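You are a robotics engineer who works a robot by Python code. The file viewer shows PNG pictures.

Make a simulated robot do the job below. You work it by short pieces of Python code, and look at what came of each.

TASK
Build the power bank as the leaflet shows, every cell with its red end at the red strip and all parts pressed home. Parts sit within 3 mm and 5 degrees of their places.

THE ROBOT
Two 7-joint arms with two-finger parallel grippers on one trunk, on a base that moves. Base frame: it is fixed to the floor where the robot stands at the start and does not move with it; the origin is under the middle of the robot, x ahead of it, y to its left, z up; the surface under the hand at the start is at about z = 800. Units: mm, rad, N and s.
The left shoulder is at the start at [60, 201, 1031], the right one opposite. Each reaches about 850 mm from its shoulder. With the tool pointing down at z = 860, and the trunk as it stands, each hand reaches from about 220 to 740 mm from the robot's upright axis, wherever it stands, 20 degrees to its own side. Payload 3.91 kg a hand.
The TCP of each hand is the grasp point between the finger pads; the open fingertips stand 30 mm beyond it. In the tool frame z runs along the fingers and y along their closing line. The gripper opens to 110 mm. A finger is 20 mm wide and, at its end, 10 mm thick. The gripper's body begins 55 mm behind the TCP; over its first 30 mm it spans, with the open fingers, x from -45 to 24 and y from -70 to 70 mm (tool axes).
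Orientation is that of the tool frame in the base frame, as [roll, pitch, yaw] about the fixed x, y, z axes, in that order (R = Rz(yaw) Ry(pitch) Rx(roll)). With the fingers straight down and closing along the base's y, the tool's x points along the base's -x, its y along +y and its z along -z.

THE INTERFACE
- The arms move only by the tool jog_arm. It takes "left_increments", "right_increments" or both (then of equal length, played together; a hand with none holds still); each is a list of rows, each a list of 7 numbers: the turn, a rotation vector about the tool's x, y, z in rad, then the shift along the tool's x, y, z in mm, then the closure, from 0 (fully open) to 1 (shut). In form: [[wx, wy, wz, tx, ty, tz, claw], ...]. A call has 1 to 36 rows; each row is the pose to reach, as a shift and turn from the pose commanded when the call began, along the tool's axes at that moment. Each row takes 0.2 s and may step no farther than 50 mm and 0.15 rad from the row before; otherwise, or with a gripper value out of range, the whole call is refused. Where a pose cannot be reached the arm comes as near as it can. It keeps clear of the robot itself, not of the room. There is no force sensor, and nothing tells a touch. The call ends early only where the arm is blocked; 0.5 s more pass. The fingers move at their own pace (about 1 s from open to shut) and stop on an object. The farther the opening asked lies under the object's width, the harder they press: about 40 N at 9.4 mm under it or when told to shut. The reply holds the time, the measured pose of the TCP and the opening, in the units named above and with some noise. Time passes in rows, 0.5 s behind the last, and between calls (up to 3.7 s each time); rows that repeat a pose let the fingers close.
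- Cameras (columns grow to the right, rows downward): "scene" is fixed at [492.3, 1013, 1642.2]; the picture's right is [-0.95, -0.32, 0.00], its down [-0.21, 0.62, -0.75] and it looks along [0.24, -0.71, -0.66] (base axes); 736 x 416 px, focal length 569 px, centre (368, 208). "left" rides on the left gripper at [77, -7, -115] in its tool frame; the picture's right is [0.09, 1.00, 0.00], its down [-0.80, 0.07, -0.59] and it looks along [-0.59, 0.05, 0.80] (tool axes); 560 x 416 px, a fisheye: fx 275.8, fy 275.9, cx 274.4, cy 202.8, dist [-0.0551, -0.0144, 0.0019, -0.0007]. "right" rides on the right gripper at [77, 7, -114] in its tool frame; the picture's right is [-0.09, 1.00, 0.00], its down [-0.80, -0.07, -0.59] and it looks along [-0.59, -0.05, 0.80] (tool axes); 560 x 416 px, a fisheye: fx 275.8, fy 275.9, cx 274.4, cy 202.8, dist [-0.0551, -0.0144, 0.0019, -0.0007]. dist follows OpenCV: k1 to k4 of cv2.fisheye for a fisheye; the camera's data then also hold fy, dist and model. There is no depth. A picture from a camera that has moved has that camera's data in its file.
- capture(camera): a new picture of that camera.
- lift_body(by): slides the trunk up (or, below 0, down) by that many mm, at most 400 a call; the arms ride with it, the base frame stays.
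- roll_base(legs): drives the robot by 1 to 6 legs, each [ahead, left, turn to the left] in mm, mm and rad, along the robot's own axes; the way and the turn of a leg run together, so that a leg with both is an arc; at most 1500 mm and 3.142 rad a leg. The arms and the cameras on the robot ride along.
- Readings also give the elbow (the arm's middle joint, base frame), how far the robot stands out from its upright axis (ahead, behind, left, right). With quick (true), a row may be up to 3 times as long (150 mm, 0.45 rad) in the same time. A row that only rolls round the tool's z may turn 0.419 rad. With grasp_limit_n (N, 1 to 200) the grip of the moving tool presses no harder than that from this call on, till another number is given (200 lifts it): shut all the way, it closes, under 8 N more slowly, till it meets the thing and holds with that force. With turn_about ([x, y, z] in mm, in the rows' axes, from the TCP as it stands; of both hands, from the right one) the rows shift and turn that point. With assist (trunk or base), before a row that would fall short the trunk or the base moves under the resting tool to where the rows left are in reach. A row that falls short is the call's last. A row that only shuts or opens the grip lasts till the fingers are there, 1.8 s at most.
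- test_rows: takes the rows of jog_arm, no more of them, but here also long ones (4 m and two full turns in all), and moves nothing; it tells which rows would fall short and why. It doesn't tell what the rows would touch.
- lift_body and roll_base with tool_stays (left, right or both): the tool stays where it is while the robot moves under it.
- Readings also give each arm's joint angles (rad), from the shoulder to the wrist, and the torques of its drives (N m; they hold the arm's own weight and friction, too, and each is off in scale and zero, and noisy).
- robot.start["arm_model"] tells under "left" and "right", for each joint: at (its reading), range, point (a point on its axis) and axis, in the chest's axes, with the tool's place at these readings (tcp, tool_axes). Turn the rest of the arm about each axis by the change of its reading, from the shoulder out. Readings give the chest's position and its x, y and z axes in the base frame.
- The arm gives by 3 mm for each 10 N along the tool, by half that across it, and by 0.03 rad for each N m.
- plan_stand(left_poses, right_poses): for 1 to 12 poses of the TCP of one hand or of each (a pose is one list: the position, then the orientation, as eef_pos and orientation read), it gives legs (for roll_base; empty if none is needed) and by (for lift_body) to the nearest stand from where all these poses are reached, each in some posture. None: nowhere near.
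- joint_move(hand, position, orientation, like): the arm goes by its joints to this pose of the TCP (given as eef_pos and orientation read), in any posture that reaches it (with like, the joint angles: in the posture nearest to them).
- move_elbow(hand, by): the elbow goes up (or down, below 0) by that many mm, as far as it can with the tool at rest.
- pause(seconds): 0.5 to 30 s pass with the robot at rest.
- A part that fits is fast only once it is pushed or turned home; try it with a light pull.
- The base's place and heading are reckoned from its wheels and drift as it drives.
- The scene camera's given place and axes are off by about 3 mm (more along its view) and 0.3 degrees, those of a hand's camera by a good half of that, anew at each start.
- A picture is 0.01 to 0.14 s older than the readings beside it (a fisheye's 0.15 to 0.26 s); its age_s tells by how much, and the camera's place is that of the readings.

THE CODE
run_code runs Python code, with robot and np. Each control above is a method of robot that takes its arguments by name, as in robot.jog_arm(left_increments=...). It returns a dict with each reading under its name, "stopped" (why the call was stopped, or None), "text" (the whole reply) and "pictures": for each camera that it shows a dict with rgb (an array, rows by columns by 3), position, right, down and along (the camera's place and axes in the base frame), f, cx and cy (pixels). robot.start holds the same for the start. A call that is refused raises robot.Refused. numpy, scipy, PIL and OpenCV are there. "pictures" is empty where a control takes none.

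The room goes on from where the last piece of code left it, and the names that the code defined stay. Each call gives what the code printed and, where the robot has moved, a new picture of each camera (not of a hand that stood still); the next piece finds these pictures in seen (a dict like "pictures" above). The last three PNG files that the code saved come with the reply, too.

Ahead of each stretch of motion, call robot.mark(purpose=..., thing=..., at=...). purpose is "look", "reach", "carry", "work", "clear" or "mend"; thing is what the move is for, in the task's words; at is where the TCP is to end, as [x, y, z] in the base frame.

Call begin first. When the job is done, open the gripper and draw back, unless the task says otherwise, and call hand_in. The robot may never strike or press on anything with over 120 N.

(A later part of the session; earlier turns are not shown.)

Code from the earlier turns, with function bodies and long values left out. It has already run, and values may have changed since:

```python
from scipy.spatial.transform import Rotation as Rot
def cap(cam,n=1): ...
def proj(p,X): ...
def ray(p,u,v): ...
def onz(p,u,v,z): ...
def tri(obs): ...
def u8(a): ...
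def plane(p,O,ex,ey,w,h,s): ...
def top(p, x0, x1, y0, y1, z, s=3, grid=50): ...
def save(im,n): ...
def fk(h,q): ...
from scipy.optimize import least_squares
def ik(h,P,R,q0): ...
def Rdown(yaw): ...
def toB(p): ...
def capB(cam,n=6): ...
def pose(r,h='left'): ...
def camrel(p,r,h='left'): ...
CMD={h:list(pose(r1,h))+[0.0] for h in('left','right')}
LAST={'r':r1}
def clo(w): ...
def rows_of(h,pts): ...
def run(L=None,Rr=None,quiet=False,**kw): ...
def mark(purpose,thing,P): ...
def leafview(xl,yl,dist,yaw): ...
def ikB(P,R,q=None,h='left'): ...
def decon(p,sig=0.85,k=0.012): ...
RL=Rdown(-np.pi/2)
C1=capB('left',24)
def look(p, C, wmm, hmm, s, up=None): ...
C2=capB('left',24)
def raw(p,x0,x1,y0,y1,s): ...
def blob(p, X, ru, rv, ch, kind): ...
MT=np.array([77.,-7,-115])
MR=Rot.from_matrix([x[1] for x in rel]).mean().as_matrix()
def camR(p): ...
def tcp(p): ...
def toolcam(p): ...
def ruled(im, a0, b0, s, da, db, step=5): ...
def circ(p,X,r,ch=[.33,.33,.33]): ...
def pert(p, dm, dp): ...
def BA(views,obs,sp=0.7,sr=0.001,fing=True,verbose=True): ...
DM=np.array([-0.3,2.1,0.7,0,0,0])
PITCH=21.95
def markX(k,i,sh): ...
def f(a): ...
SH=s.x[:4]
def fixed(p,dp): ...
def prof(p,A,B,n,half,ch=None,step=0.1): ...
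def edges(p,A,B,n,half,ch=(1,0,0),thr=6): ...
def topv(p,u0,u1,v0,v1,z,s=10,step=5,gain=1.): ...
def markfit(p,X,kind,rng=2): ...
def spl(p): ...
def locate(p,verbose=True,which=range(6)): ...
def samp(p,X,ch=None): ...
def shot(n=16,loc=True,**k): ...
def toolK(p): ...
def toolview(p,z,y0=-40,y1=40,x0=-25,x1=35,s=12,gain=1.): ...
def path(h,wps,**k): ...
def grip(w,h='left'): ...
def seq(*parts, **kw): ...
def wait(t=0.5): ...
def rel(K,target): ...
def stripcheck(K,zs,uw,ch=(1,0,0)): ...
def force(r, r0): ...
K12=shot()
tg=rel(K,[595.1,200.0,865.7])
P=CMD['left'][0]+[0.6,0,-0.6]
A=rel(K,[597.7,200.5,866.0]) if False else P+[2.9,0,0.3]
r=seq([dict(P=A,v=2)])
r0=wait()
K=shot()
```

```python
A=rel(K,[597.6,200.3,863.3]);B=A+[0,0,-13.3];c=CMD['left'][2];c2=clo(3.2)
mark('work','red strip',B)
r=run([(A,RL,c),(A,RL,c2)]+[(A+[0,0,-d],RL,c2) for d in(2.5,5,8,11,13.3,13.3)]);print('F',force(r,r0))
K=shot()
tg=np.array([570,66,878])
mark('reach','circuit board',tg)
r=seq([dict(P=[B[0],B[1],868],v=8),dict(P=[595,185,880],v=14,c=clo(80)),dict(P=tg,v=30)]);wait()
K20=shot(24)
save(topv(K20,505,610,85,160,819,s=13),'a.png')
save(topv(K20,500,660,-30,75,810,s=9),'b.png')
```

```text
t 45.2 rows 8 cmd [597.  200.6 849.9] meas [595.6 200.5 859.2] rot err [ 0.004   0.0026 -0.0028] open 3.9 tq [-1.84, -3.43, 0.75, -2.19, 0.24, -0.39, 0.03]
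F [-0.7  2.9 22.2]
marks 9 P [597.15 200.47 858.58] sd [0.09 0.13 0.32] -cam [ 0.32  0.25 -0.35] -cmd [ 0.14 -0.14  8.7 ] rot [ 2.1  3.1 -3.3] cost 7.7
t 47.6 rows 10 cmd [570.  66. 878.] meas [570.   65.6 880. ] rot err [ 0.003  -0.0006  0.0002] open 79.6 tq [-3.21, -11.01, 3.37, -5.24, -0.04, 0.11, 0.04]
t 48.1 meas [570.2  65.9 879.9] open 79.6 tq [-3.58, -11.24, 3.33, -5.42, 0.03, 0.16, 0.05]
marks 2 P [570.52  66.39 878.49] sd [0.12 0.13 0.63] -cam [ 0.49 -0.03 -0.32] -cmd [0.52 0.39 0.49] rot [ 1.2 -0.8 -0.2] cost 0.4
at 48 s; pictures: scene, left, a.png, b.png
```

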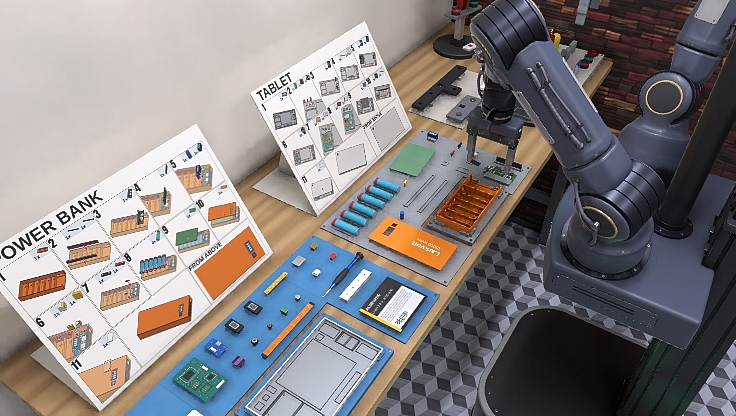

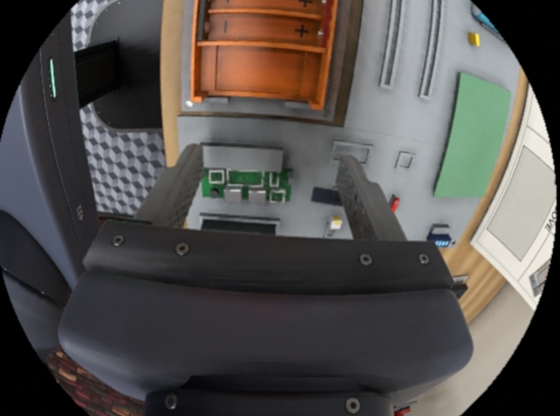

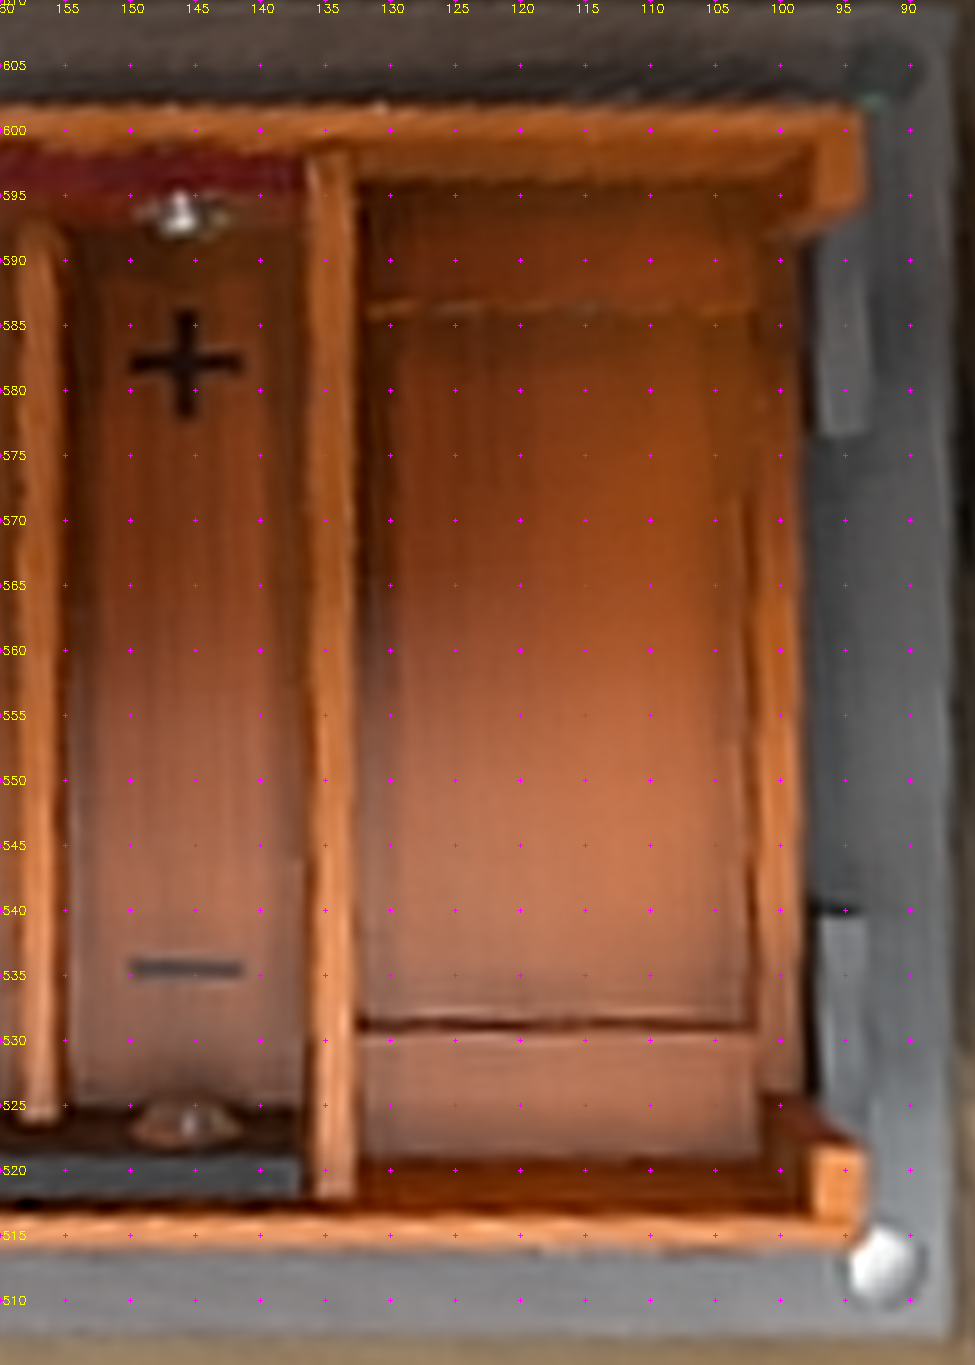

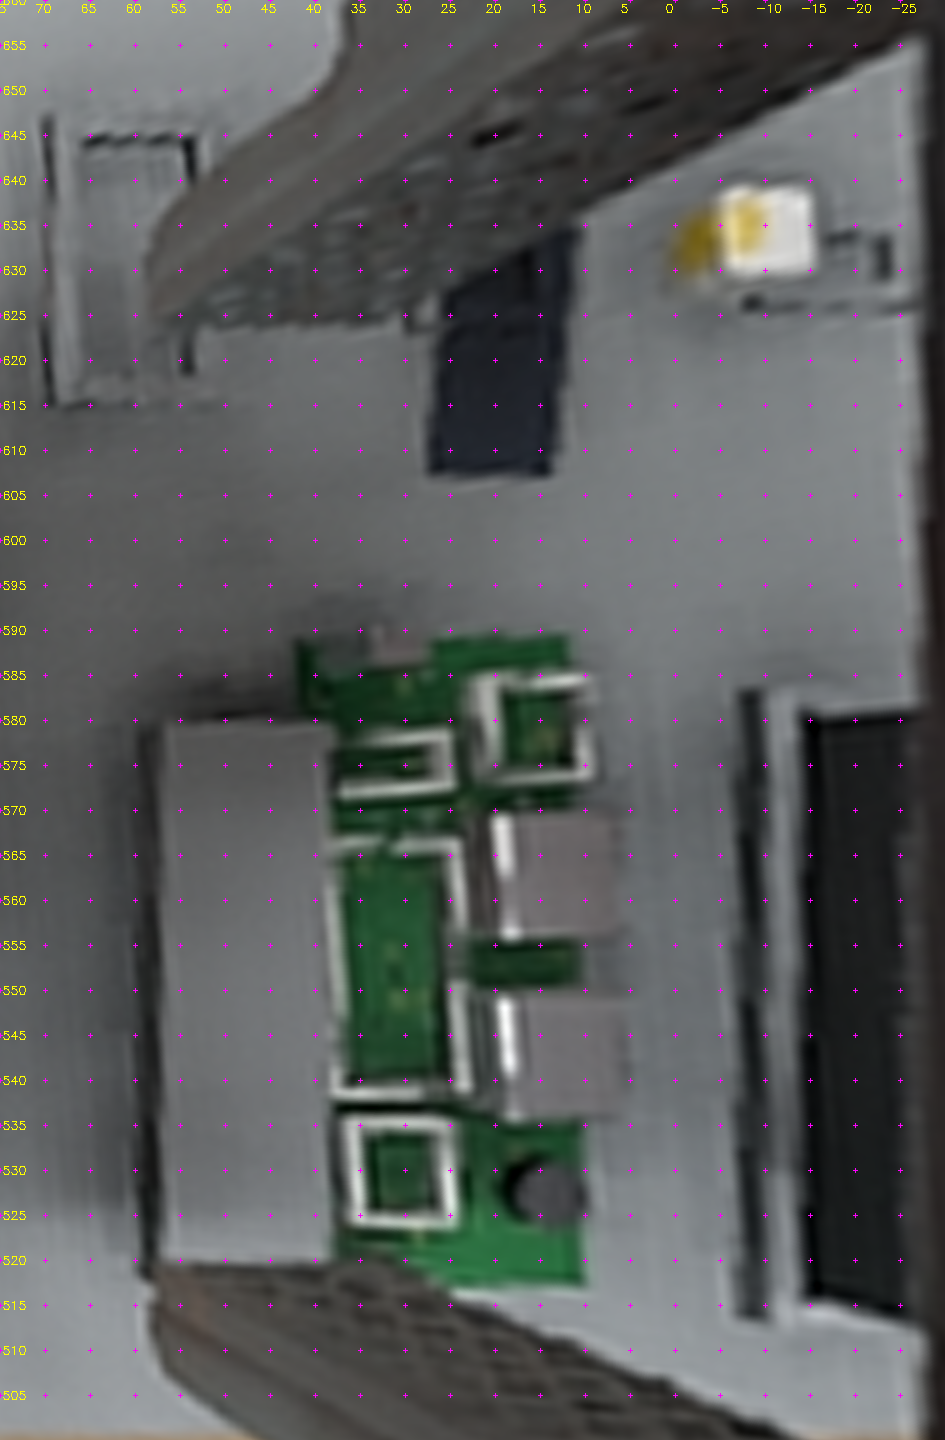

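```python
RD=Rdown(0)
tg=np.array([553,17,866])
mark('reach','circuit board',tg)
r=seq([dict(P=[556,22,876],R=RD,c=clo(34)),dict(P=tg,v=8)]);wait()
K21=shot(24)
save(topv(K21,505,610,85,160,819,s=13),'a.png')
save(topv(K21,500,660,-35,75,810,s=9,gain=1.3),'b.png')
```

```text
t 51.4 rows 15 cmd [553.  17. 866.] meas [552.7  16.7 866.3] rot err [ 0.0026  0.005  -0.0026] open 34.2 tq [-3.21, -11.46, 1.94, -5.99, 0.0, 0.13, 0.03]
t 51.9 meas [552.8  16.8 866.5] open 34.2 tq [-3.22, -11.52, 2.11, -5.79, 0.06, 0.19, 0.05]
marks 1 P [554.73  17.18 865.63] sd [0.44 1.14 1.04] -cam [ 1.48 -1.18 -0.63] -cmd [ 1.73  0.18 -0.37] rot [-0.   4.4 -5.9] cost 1.6
at 52 s; pictures: scene, left, a.png, b.png
```

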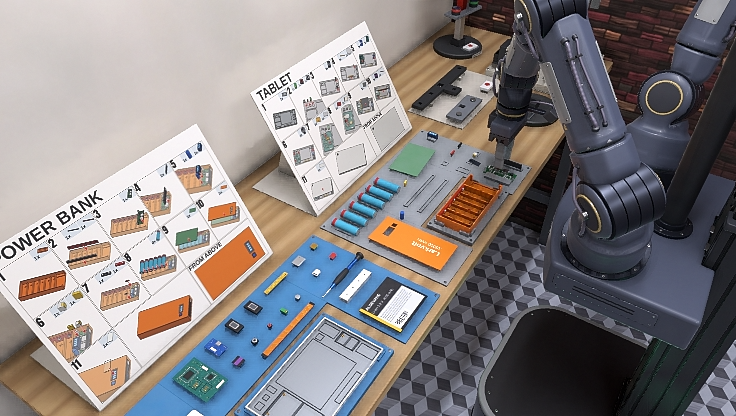

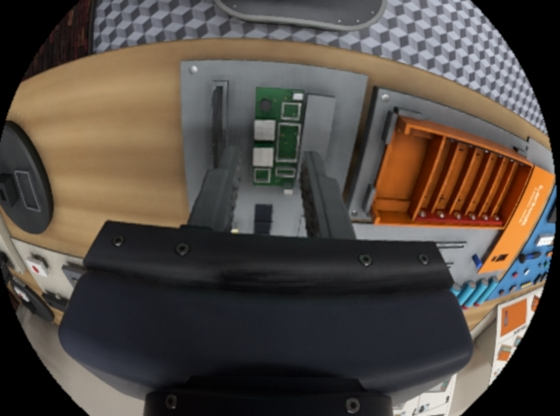

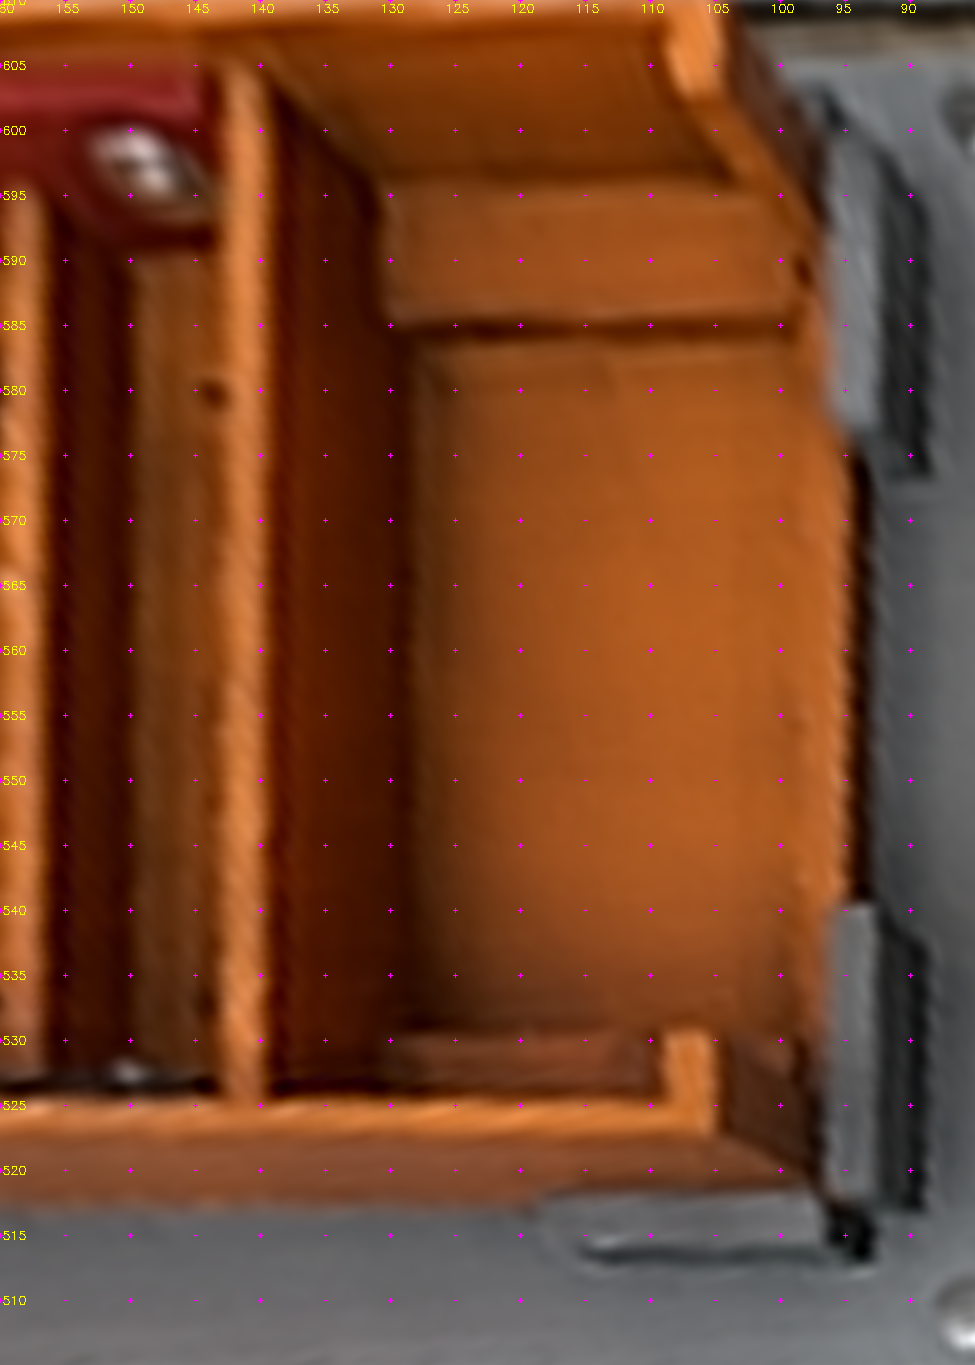

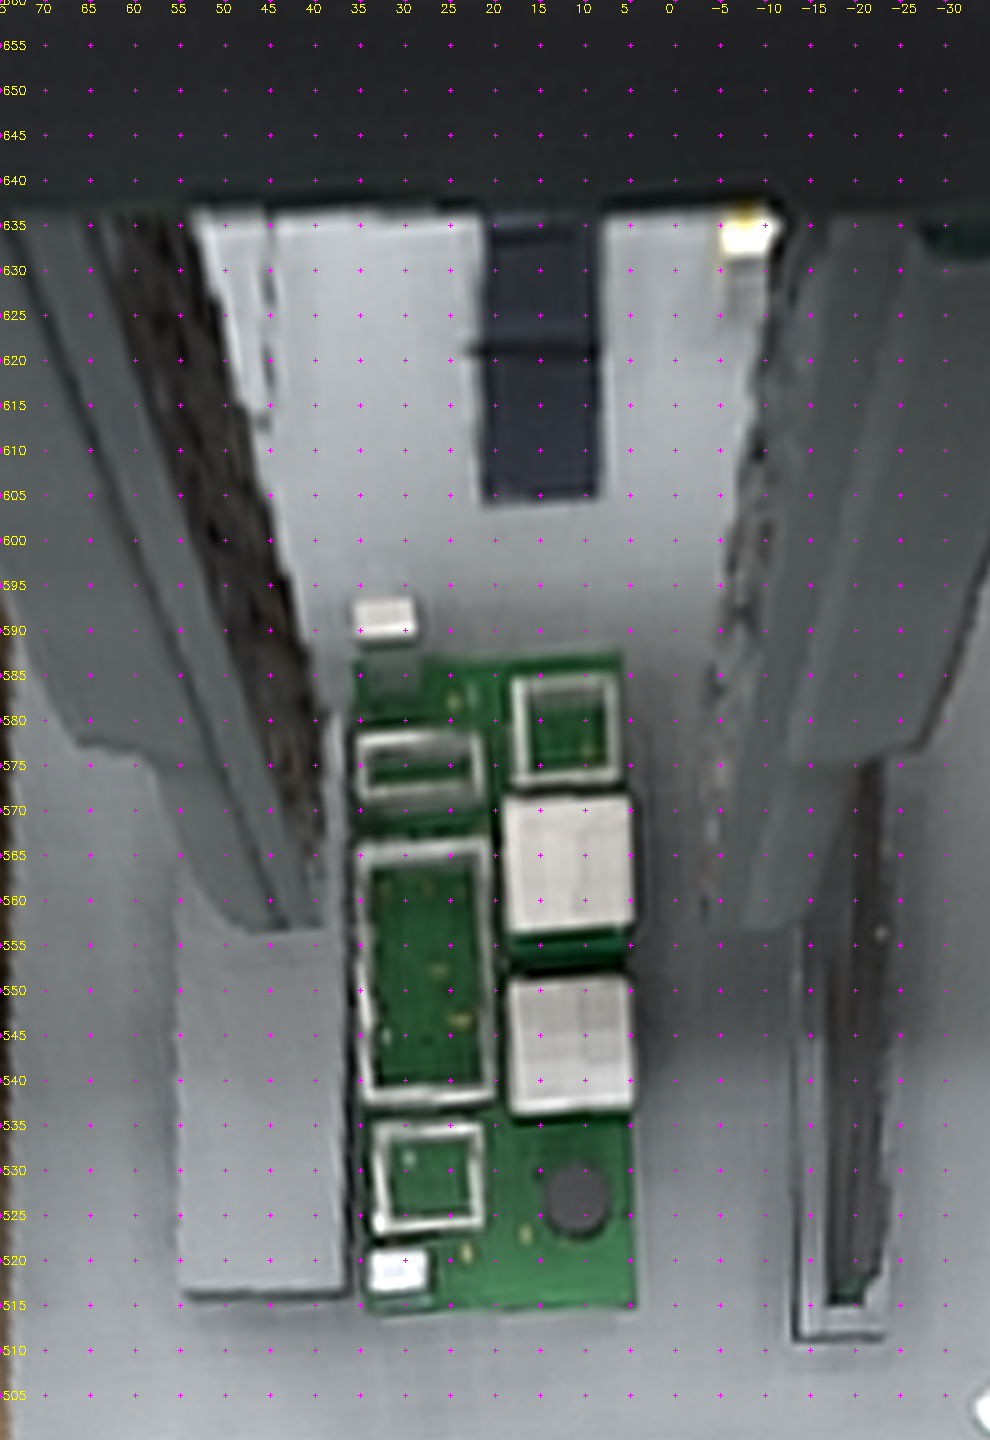

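```python
def S2B(a,b,z): return np.array([*(SH[:2]+Rot.from_euler('z',SH[3]).apply([a,b,0])[:2]),z])
RID={'near':(0,-39.0,835.3,2.0,-100,62),'far':(0,39.0,835.3,2.0,-100,62),'end':(1,65.35,835.3,2.0,-36,36),'part':(1,-65.45,831.3,2.8,-33,33)}
for i in range(5): RID['rib%d'%i]=(1,(2-i)*PITCH,824.,2.6,-30,30)
def rays(p,uv):
    a=(uv[:,0]-p['cx'])/p['f'];b=(uv[:,1]-p['cy'])/p['fy'];td=np.hypot(a,b)+1e-12;th=td.copy();k=p['dist']
    for i in range(8): th=th-(th*(1+k[0]*th**2+k[1]*th**4+k[2]*th**6+k[3]*th**8)-td)/(1+3*k[0]*th**2+5*k[1]*th**4+7*k[2]*th**6+9*k[3]*th**8)
    return np.stack([np.sin(th)*a/td,np.sin(th)*b/td,np.cos(th)],1)
def vis(p,X):
    uv=proj(p,X);return 6<uv[1]<226 and np.hypot(uv[0]-274,uv[1]-203)<272
def ridges(q,rng=2.5,names=None):
    out=[]
    for nm,(ax,c,z,w,t0,t1) in RID.items():
        if names is not None and nm not in names: continue
        n=int((t1-t0)/14)
        for t in np.linspace(t0,t1,2*n+1)[1::2]:
            f=(lambda t:S2B(c,t,z)) if ax==0 else (lambda t:S2B(t,c,z));nn=np.array([1.,0,0] if ax==0 else [0,1.,0])
            if not(vis(q,f(t-7)) and vis(q,f(t+7))):continue
            sx,I=prof(q,f(t-7),f(t+7),nn,rng+w/2+1);g=np.gradient(I[:,0],sx)
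            up=[i for i in range(1,len(g)-1) if g[i]>12 and g[i]>=g[i-1] and g[i]>g[i+1]];dn=[i for i in range(1,len(g)-1) if g[i]<-12 and g[i]<=g[i-1] and g[i]<g[i+1]]
            best=None
            for i in up:
                for j in dn:
                    m=(i+j)//2
                    if abs(sx[j]-sx[i]-w-.15)<.65 and abs(sx[m])<rng and I[m,0]>1.35*I[m,1] and I[m,1]>1.25*I[m,2]:
                        sc=min(g[i],-g[j])
                        if best is None or sc>best[0]:best=(sc,(sx[i]+sx[j])/2)
            if best: out.append((nm,proj(q,f(t)+nn*best[1])))
    return out
def ridres(q,names,dirs,rid=None):
    rid=rid or RID
    D=dirs@np.stack([q['right'],q['down'],q['along']]);z=np.array([rid[n][2] for n in names]);t=(z-q['position'][2])/D[:,2]
    X=q['position']+D*t[:,None];loc=Rot.from_euler('z',-SH[3]).apply(X-SH[:3])
    return np.array([loc[i,rid[n][0]]-rid[n][1] for i,n in enumerate(names)])/(0.0014*t*t/(q['position'][2]-z))
SC=np.array([1,1,1,.001,.001,.001])
OFF=np.array([0.9,0.2,0.4]);USE={'marks':True,'names':None};PICS=[]
def measure(p,q,rng):
    ob=[]
    if USE['marks']:
      for k in'+-':
        for i in range(6):
            X=markX(k,i,SH)
            if not vis(q,X):continue
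            Y,ql=markfit(q,X,k,rng=1 if rng<2 else 2)
            if ql>1.6 and np.linalg.norm(Y-X)<rng+1: ob.append((k,i,proj(q,Y)))
    qd=decon(q,.85,.01);rs=ridges(qd,rng,USE['names'])
    return ob,[a for a,b in rs],(rays(p,np.array([b for a,b in rs])) if rs else None)
def resid(q,m):
    ob,nm,dr=m
    return [(proj(q,markX(k,i,SH))-uv)/(.25 if k=='+' else .3) for k,i,uv in ob]+([ridres(q,nm,dr)] if nm else [])
def locate(p,verbose=True,cmd=None,free=True):
    cmd=CMD['left'] if cmd is None else cmd
    P0=tcp(p)[0];d0=cmd[0]+OFF-P0
    if np.linalg.norm(d0)>5: d0=d0*0
    x=np.r_[d0*.6,0,0,0];x0=x.copy()
    for rng in(2.8,1.3):
        m=measure(p,fixed(p,x*SC),rng)
        f=lambda a:np.concatenate([(a[:3]-x0[:3])/.9,a[3:]/1.]+resid(pert(p,DM,a*SC),m))
        s=least_squares(f,x,loss='soft_l1');x=s.x
    K=fixed(p,x*SC);sd=np.sqrt(np.diag(np.linalg.inv(s.jac.T@s.jac)))[:3]
    K['m']=m;K['raw']=p;K['cmd']=(cmd[0].copy(),cmd[1].copy());K['dp']=x
    if verbose: print('marks',len(m[0]),'ridges',len(m[1]),'P',np.round(K['P'],2),'sd',np.round(sd,2),'-cam',np.round(x[:3],2),'-cmd',np.round(K['P']-cmd[0],2),'rot',np.round(Rot.from_matrix(K['R']@cmd[1].T).as_rotvec()*1000,1),'cost',round(s.cost,1))
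    return K
def shot(n=16,loc=True,**k):
    p=capB('left',n);K=locate(p,**k) if loc else fixed(p,np.zeros(6));K=decon(K,.85,.008);PICS.append(K);return K
def undec(K):
    # back to a raw-like picture with a given-mount pose
    im=K['rgb'];fy=np.fft.fftfreq(416)[:,None];fx=np.fft.fftfreq(560)[None,:];G=np.exp(-2*np.pi**2*.85**2*(fx**2+fy**2));F=G*1.008/(G*G+.008)
    p={k:K[k] for k in('f','fy','cx','cy','dist','model')};p['rgb']=np.stack([np.fft.ifft2(np.fft.fft2(im[...,c])/F).real for c in range(3)],-1).astype(np.float32)
    p['position']=K['P']+K['R']@MT;p['right'],p['down'],p['along']=(K['R']@MR).T;return p
J1=locate(C1,cmd=(np.array([560,185,900.]),RL));J2=locate(C2,cmd=(np.array([648,180,882.]),RL))
J12=locate(undec(K12),cmd=(np.array([681.9,182.3,857.]),RL));J20=locate(undec(K20),cmd=(np.array([570,66,878.]),RL));J21=locate(capB('left',24))
for J in(J1,J2,J12,J20,J21):
    rr=ridres(J,*J['m'][1:]);print({n:round(float(np.median(rr[[a==n for a in J['m'][1]]])),1) for n in sorted(set(J['m'][1]))})
```

```text
marks 12 ridges 47 P [560.39 186.37 901.76] sd [0.1  0.1  0.18] -cam [-0.9   0.14  0.54] -cmd [0.39 1.37 1.76] rot [-2.9 -0.  -1.2] cost 12.1
marks 12 ridges 45 P [647.72 180.27 882.57] sd [0.12 0.12 0.21] -cam [ 0.88 -0.29  0.29] -cmd [-0.28  0.27  0.57] rot [ 1.1  5.9 -1.3] cost 7.3
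marks 6 ridges 43 P [682.89 182.71 856.86] sd [0.18 0.17 0.25] -cam [ 0.32 -0.15  0.28] -cmd [ 0.99  0.41 -0.14] rot [-2.5  1.8 -2.3] cost 4.8
marks 2 ridges 16 P [570.45  66.49 879.51] sd [0.12 0.1  0.36] -cam [-0.07  0.1   1.02] -cmd [0.45 0.49 1.51] rot [ 1.2 -0.8 -0.4] cost 3.5
marks 1 ridges 34 P [554.49  19.44 866.77] sd [0.25 0.48 0.46] -cam [1.24 1.08 0.51] -cmd [1.49 2.44 0.77] rot [-0.3  4.2 -6. ] cost 11.4
{'end': -0.0, 'far': -0.2, 'near': 0.2, 'part': -0.3, 'rib0': -0.0, 'rib1': -0.1, 'rib2': -0.3, 'rib3': 0.2, 'rib4': 0.1}
{'end': 0.3, 'far': -0.6, 'near': 0.1, 'part': 0.3, 'rib0': 0.4, 'rib1': 0.3, 'rib2': 0.1, 'rib3': 0.1, 'rib4': -0.0}
{'end': 0.4, 'far': -0.0, 'near': -0.1, 'part': 0.4, 'rib0': 0.2, 'rib1': 0.2, 'rib2': 0.0, 'rib3': 0.1, 'rib4': -0.0}
{'far': -0.3, 'near': 0.5, 'part': -0.7, 'rib4': 0.3}
{'far': -0.3, 'near': 0.2, 'part': -1.8, 'rib1': 0.2, 'rib2': 0.1, 'rib3': 0.1, 'rib4': 0.3}
at 52 s; pictures: none, as the robot has not moved
```

```python
Js=[J1,J2,J12,J20,J21]
def mk(a):
    rid=dict(RID);rid['part']=(1,a[0],a[1])+RID['part'][3:]
    rid['near']=(0,-a[2]+a[6],a[3])+RID['near'][3:];rid['far']=(0,a[2]+a[6],a[3])+RID['far'][3:];rid['end']=(1,a[4],a[3])+RID['end'][3:]
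    for i in range(5): rid['rib%d'%i]=(1,(2-i)*PITCH,a[5])+RID['rib0'][3:]
    return rid
def f(a):
    rid=mk(a);dm=a[7:13]*SC;out=[dm[:3]/1.5,dm[3:]/.0026]
    t=MT+dm[:3]+Rot.from_rotvec(dm[3:]).apply(np.array([0.3,-2.35,29.3])-MT);out.append((t-[0,0,30])/[.3,.1,.5])
    for j,J in enumerate(Js):
        dp=a[13+6*j:19+6*j];q=pert(J['raw'],dm,dp*SC);ob,nm,dr=J['m']
        out+=[(tcp(J['raw'])[0]+dp[:3]-J['cmd'][0]-OFF)/1.,dp[3:]/1.]+[(proj(q,markX(k,i,SH))-uv)/.25 for k,i,uv in ob]+[ridres(q,nm,dr,rid)]
    return np.concatenate(out)
s=least_squares(f,np.r_[-65.45,831.3,39,835.3,65.35,824,0,DM,np.concatenate([J['dp'] for J in Js])],loss='soft_l1')
print(np.round(s.x[:7],2),np.round(s.x[7:13],2),s.cost);print(np.round(s.x[13:].reshape(-1,6),2))
RID=mk(s.x)
K20=decon(locate(J20['raw'],cmd=J20['cmd']),.85,.008);K21=decon(locate(J21['raw']),.85,.008)
save(np.hstack([topv(K20,505,645,-30,62,807,s=8.4,gain=1.5),topv(K21,505,645,-30,62,807,s=8.4,gain=1.2)]),'a.png')
save(np.hstack([topv(K20,505,600,0,50,813,s=14,gain=1.5),topv(K21,505,600,0,50,813,s=14,gain=1.1)]),'b.png')
print(K20['position'],K21['position'])
```

```text
[-6.5800e+01  8.3039e+02  3.8720e+01  8.3566e+02  6.5330e+01  8.2375e+02
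  1.0000e-01] [-0.13  2.12  0.63 -1.82 -0.88  0.7 ] 30.740455062264274
[[-0.9   0.1  -0.03 -0.34  0.13  0.17]
 [ 0.65 -0.34  0.1   0.07 -0.11  0.06]
 [-0.16 -0.25  0.06  0.22 -0.28 -0.13]
 [-0.1  -0.03  0.44  0.09  0.01 -0.1 ]
 [ 1.65  0.72 -0.02 -0.13 -0.17 -0.14]]
marks 2 ridges 16 P [570.49  66.38 879.  ] sd [0.11 0.1  0.32] -cam [-0.03 -0.02  0.51] -cmd [0.49 0.38 1.  ] rot [ 1.3 -0.8 -0.4] cost 1.3
marks 1 ridges 34 P [554.92  19.1  866.63] sd [0.24 0.4  0.42] -cam [1.67 0.73 0.37] -cmd [1.92 2.1  0.63] rot [ 0.2  4.3 -6.1] cost 4.2
[565.78707666 142.92639618 993.39731973] [478.68731729  14.89138009 981.25903221]
at 52 s; pictures: a.png, b.png
```

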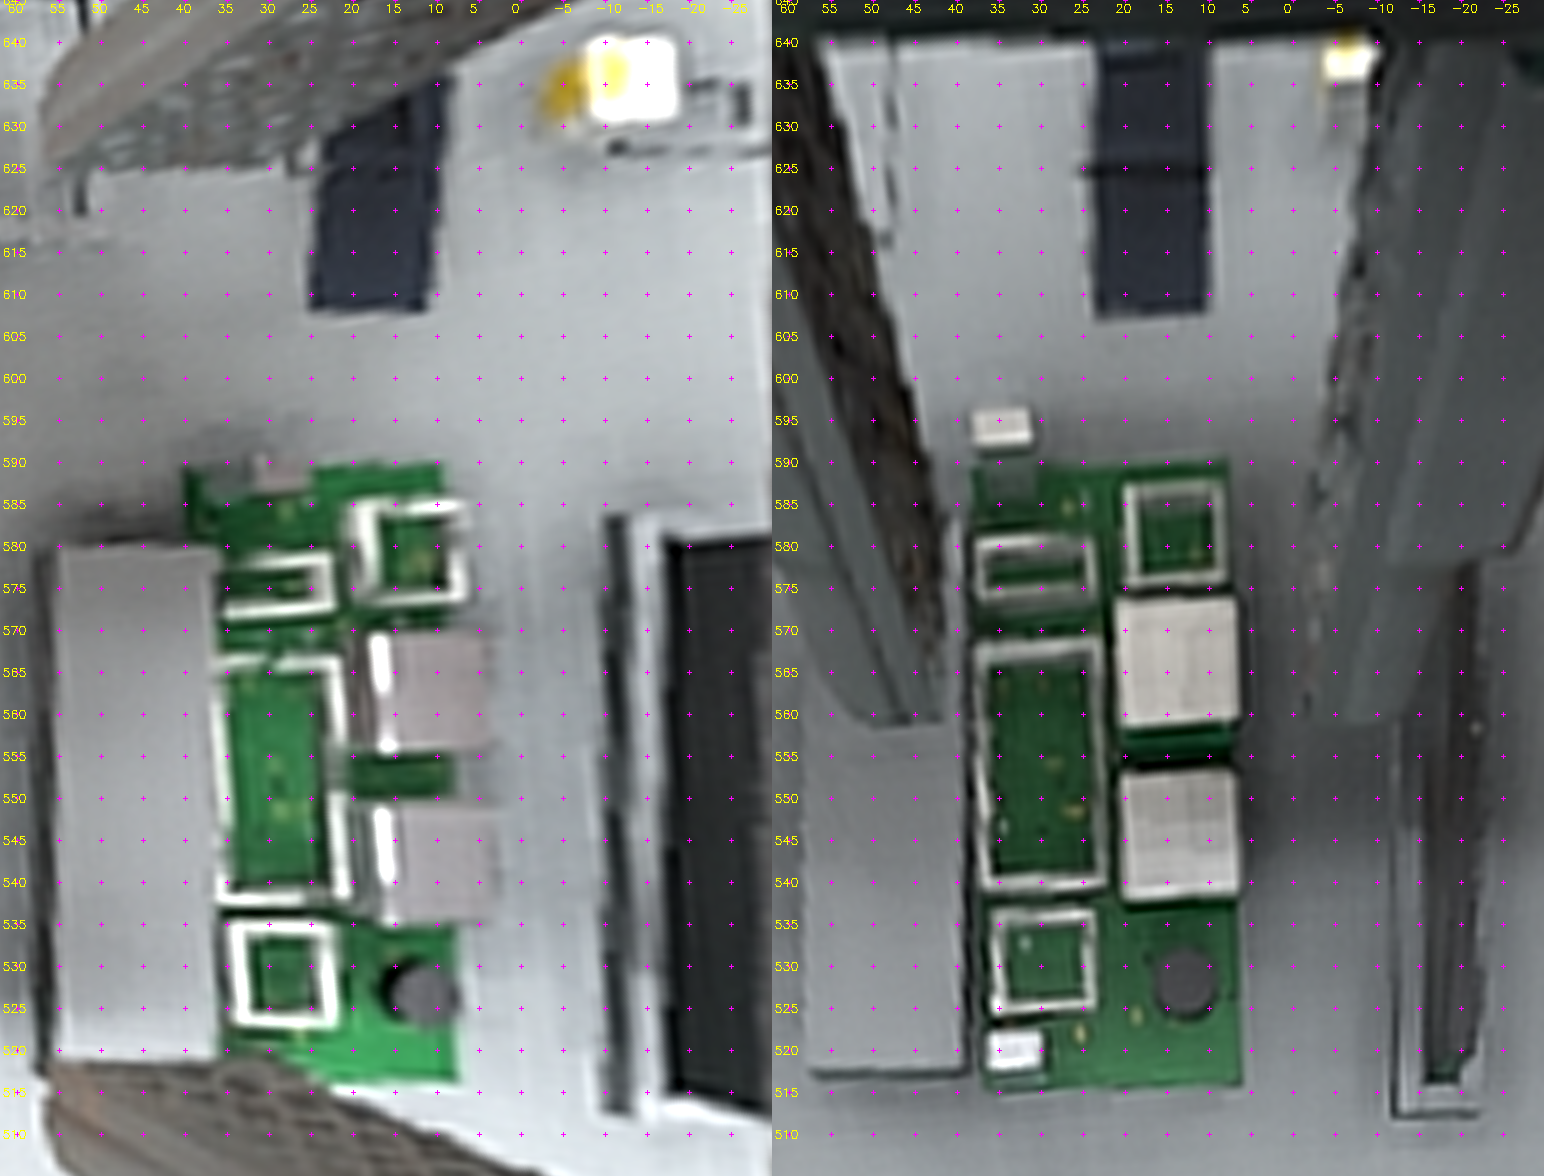

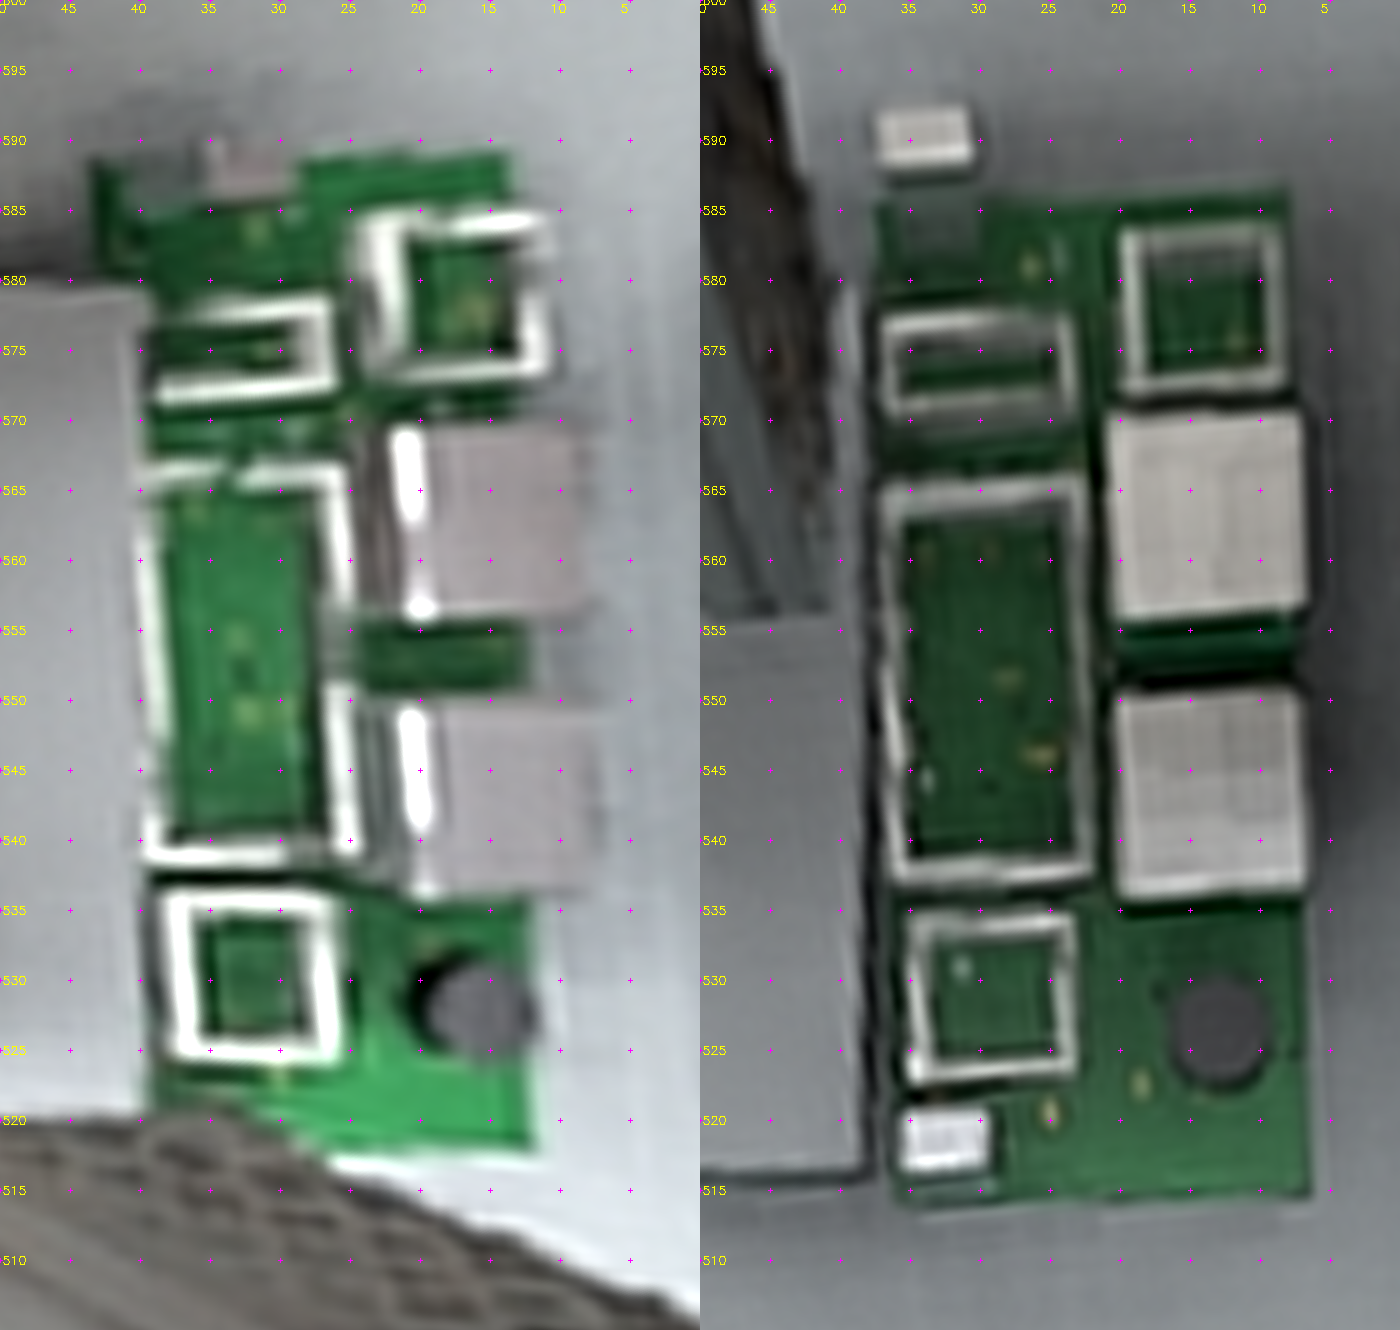

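```python
def Rz(a): return Rot.from_euler('z',a).as_matrix()
tg=rel(K21,[553.1,13.6,839.3])
mark('reach','circuit board',tg)
r0=LAST['r']
r=seq([dict(P=tg+[0,0,8],R=Rdown(0.024),c=clo(22),v=9),dict(P=tg,v=5)]);r=wait();print(force(r,r0))
K=shot()
save(topv(K,505,600,-20,50,812.3,s=12,gain=1.1),'b.png')
```

```text
t 53.5 rows 6 cmd [551.2  11.5 838.7] meas [550.4  13.1 838.5] rot err [0.0055 0.0021 0.0014] open 22.1 tq [-3.38, -11.48, 1.77, -5.31, 0.0, 0.11, 0.09]
t 54.0 meas [550.4  13.2 838.6] open 22.1 tq [-3.39, -12.04, 1.92, -5.51, 0.04, 0.18, 0.07]
[-0.1 -0.2 -0.3]
marks 0 ridges 23 P [553.28  13.18 840.17] sd [0.32 0.82 0.71] -cam [0.88 0.51 0.11] -cmd [2.1  1.68 1.5 ] rot [3.4 1.  1.8] cost 1.8
at 54 s; pictures: scene, left, b.png
```

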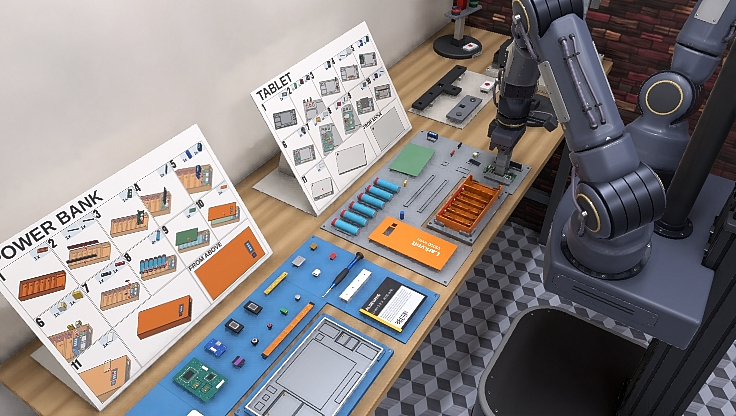

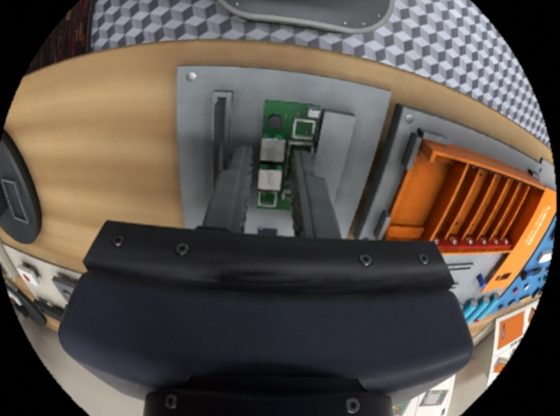

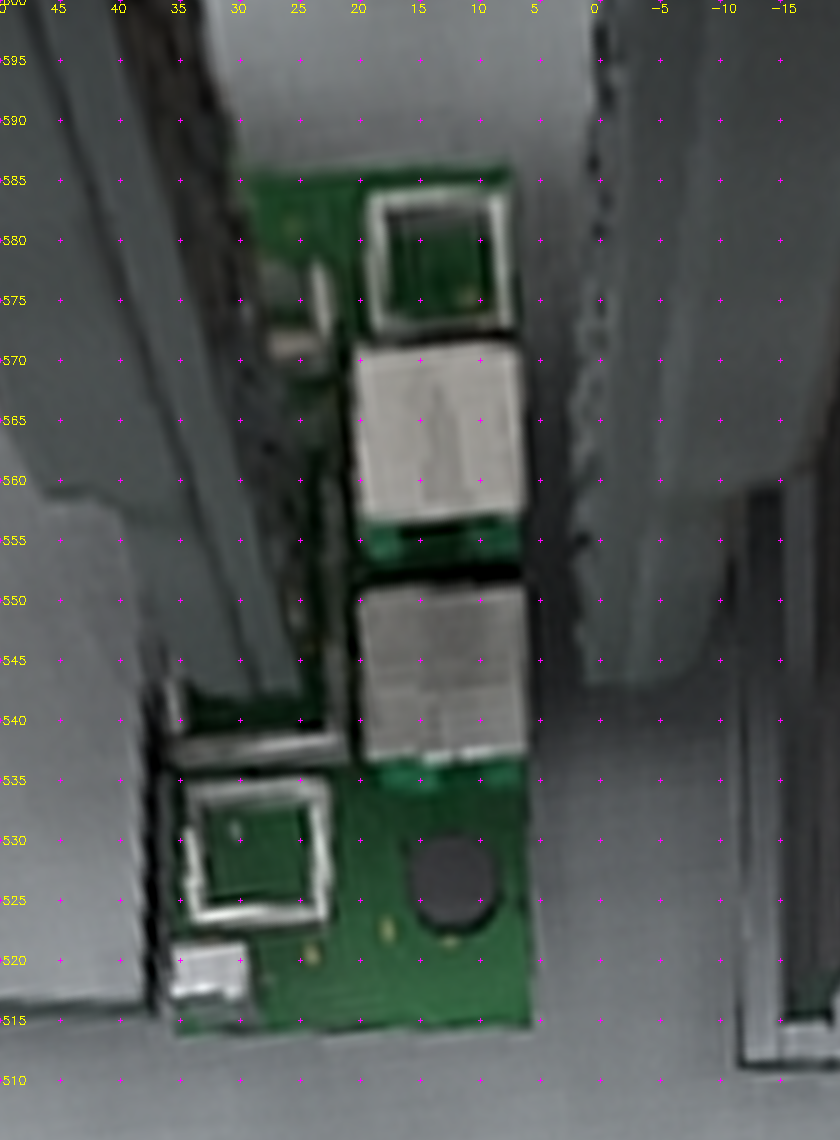

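```python
OFF=np.array([1.8,1.2,0.8])
P=CMD['left'][0]+[0,0,-0.6];R=CMD['left'][1]
mark('reach','circuit board',P)
r=run([(P,R,CMD['left'][2]),(P,R,1.0)],grasp_limit_n=30)
tg=np.array([557.0,108.0,873.5])
mark('carry','circuit board',tg)
r=seq([dict(P=P+[0,0,16],v=8),dict(P=[553,35,880],v=20),dict(P=[557,102,880],R=Rdown(0.0),v=24),dict(P=tg,v=6)]);wait()
K=shot(24)
save(toolview(K,33.5,y0=-30,y1=40,x0=-50,x1=50,s=11,gain=1.1),'a.png')
save(topv(K,505,610,85,160,835.5,s=11,gain=1.1),'b.png')
```

```text
t 54.9 rows 2 cmd [551.2  11.5 838.1] meas [550.1  12.9 838.7] rot err [-0.0016 -0.001   0.0024] open 12.9 tq [-3.73, -12.0, 1.71, -5.25, -0.01, 0.08, 0.1]
t 57.4 rows 10 cmd [557.  108.  873.5] meas [557.  107.2 874.9] rot err [0.0026 0.006  0.0024] open 12.7 tq [-2.9, -9.89, 1.97, -5.79, 0.09, 0.26, 0.02]
t 57.9 meas [557.2 107.4 875.2] open 12.7 tq [-3.28, -9.29, 1.89, -5.62, 0.05, 0.18, 0.08]
marks 8 ridges 43 P [559.24 108.91 874.44] sd [0.13 0.14 0.26] -cam [1.29 1.76 0.26] -cmd [2.24 0.91 0.94] rot [2.1 4.  2.5] cost 10.3
at 58 s; pictures: scene, left, a.png, b.png
```

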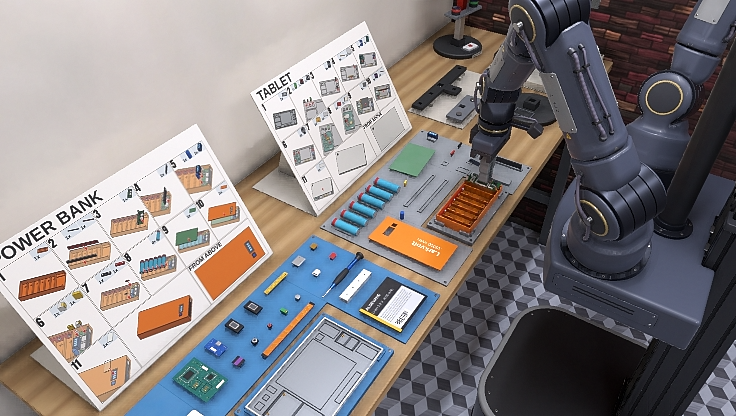

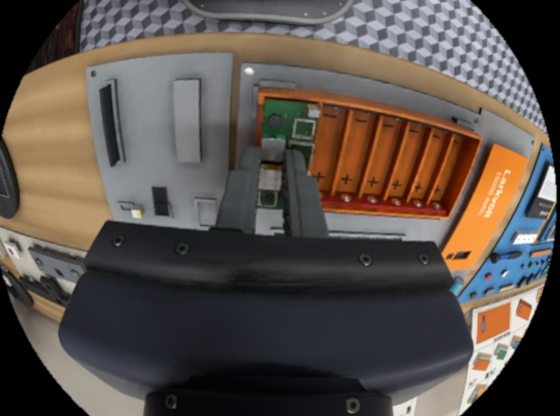

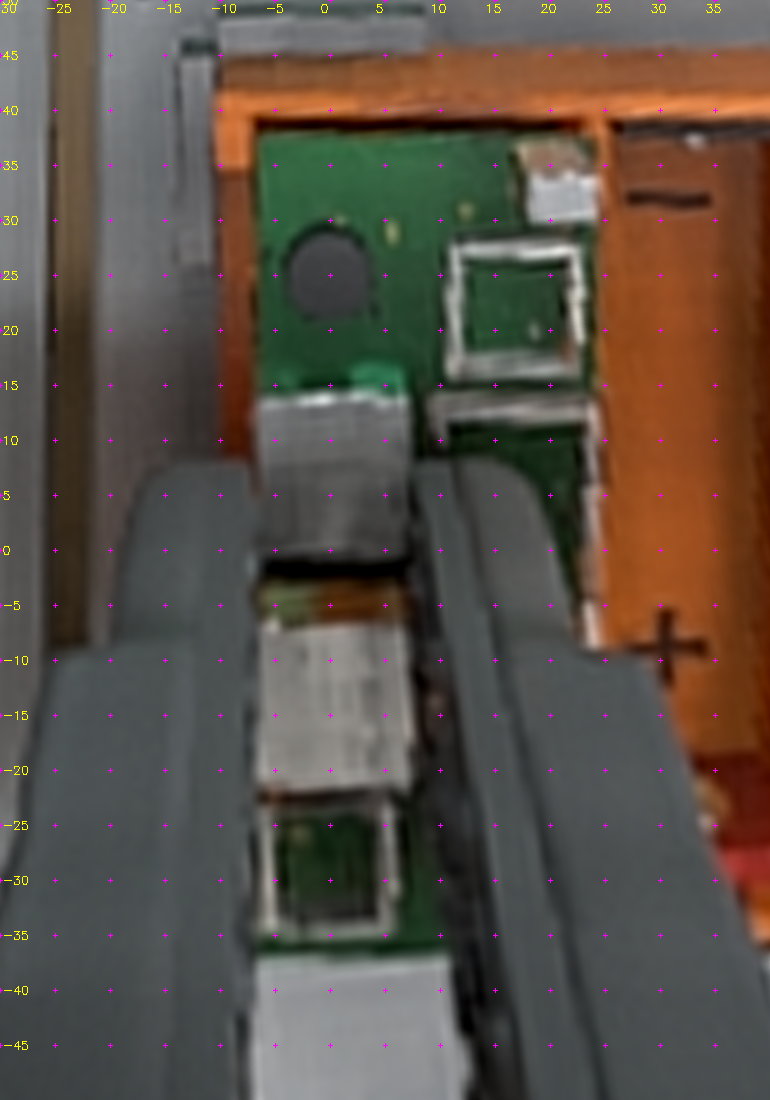

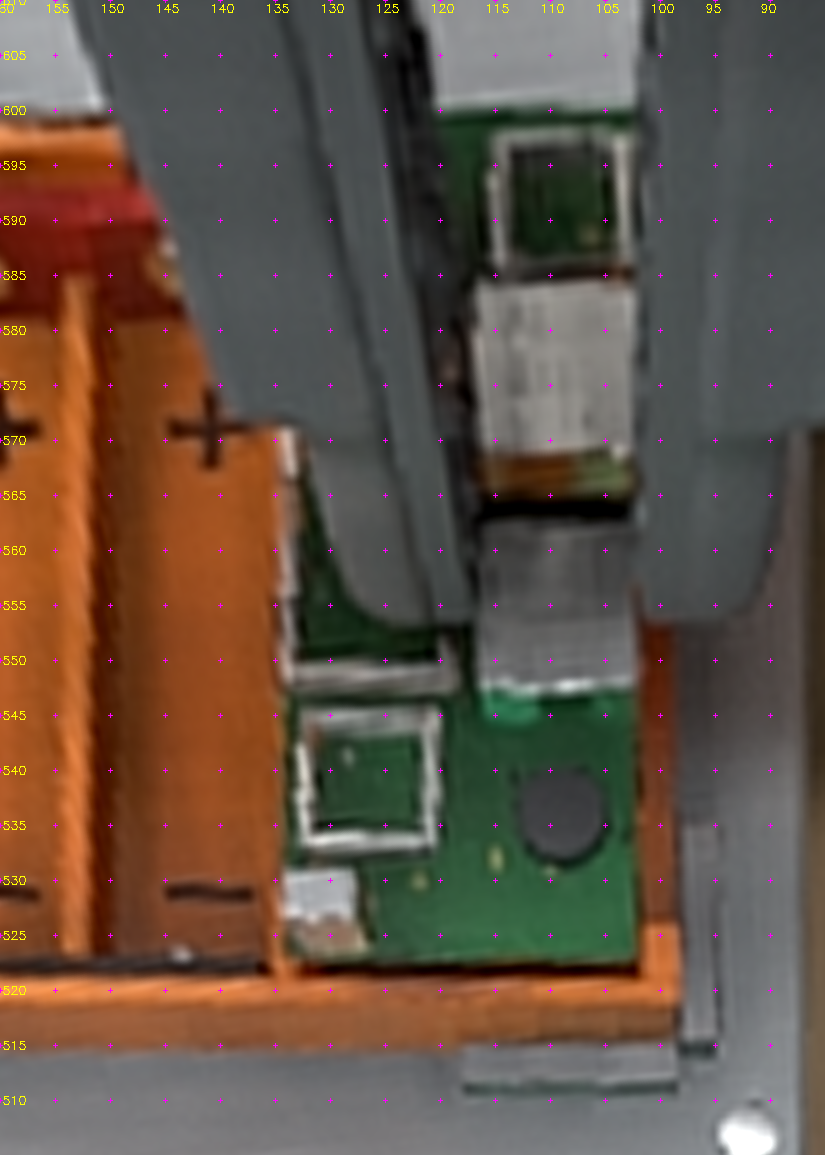

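```python
tg=rel(K,[559.1,109.1,860.5])
mark('carry','circuit board',tg)
r0=LAST['r']
r=seq([dict(P=tg+[0,0,10],R=Rdown(-0.004),v=3),dict(P=tg,v=3)]);r=wait();print(force(r,r0))
K=shot(16)
save(topv(K,505,610,85,160,827,s=11,gain=1.2),'b.png')
```

```text
t 59.3 rows 6 cmd [556.9 108.2 859.6] meas [557.1 107.8 860.1] rot err [ 0.0026  0.005  -0.0006] open 12.7 tq [-3.13, -9.31, 1.66, -5.09, -0.03, 0.19, 0.08]
t 59.8 meas [557.1 107.8 860.1] open 12.7 tq [-3.22, -9.7, 1.75, -5.13, 0.01, 0.26, 0.05]
[ 0.2 -0.5 -0.1]
marks 9 ridges 44 P [559.7  109.29 860.93] sd [0.12 0.12 0.23] -cam [1.43 1.78 0.92] -cmd [2.84 1.09 1.37] rot [ 2.   5.1 -1. ] cost 14.1
at 60 s; pictures: scene, left, b.png
```

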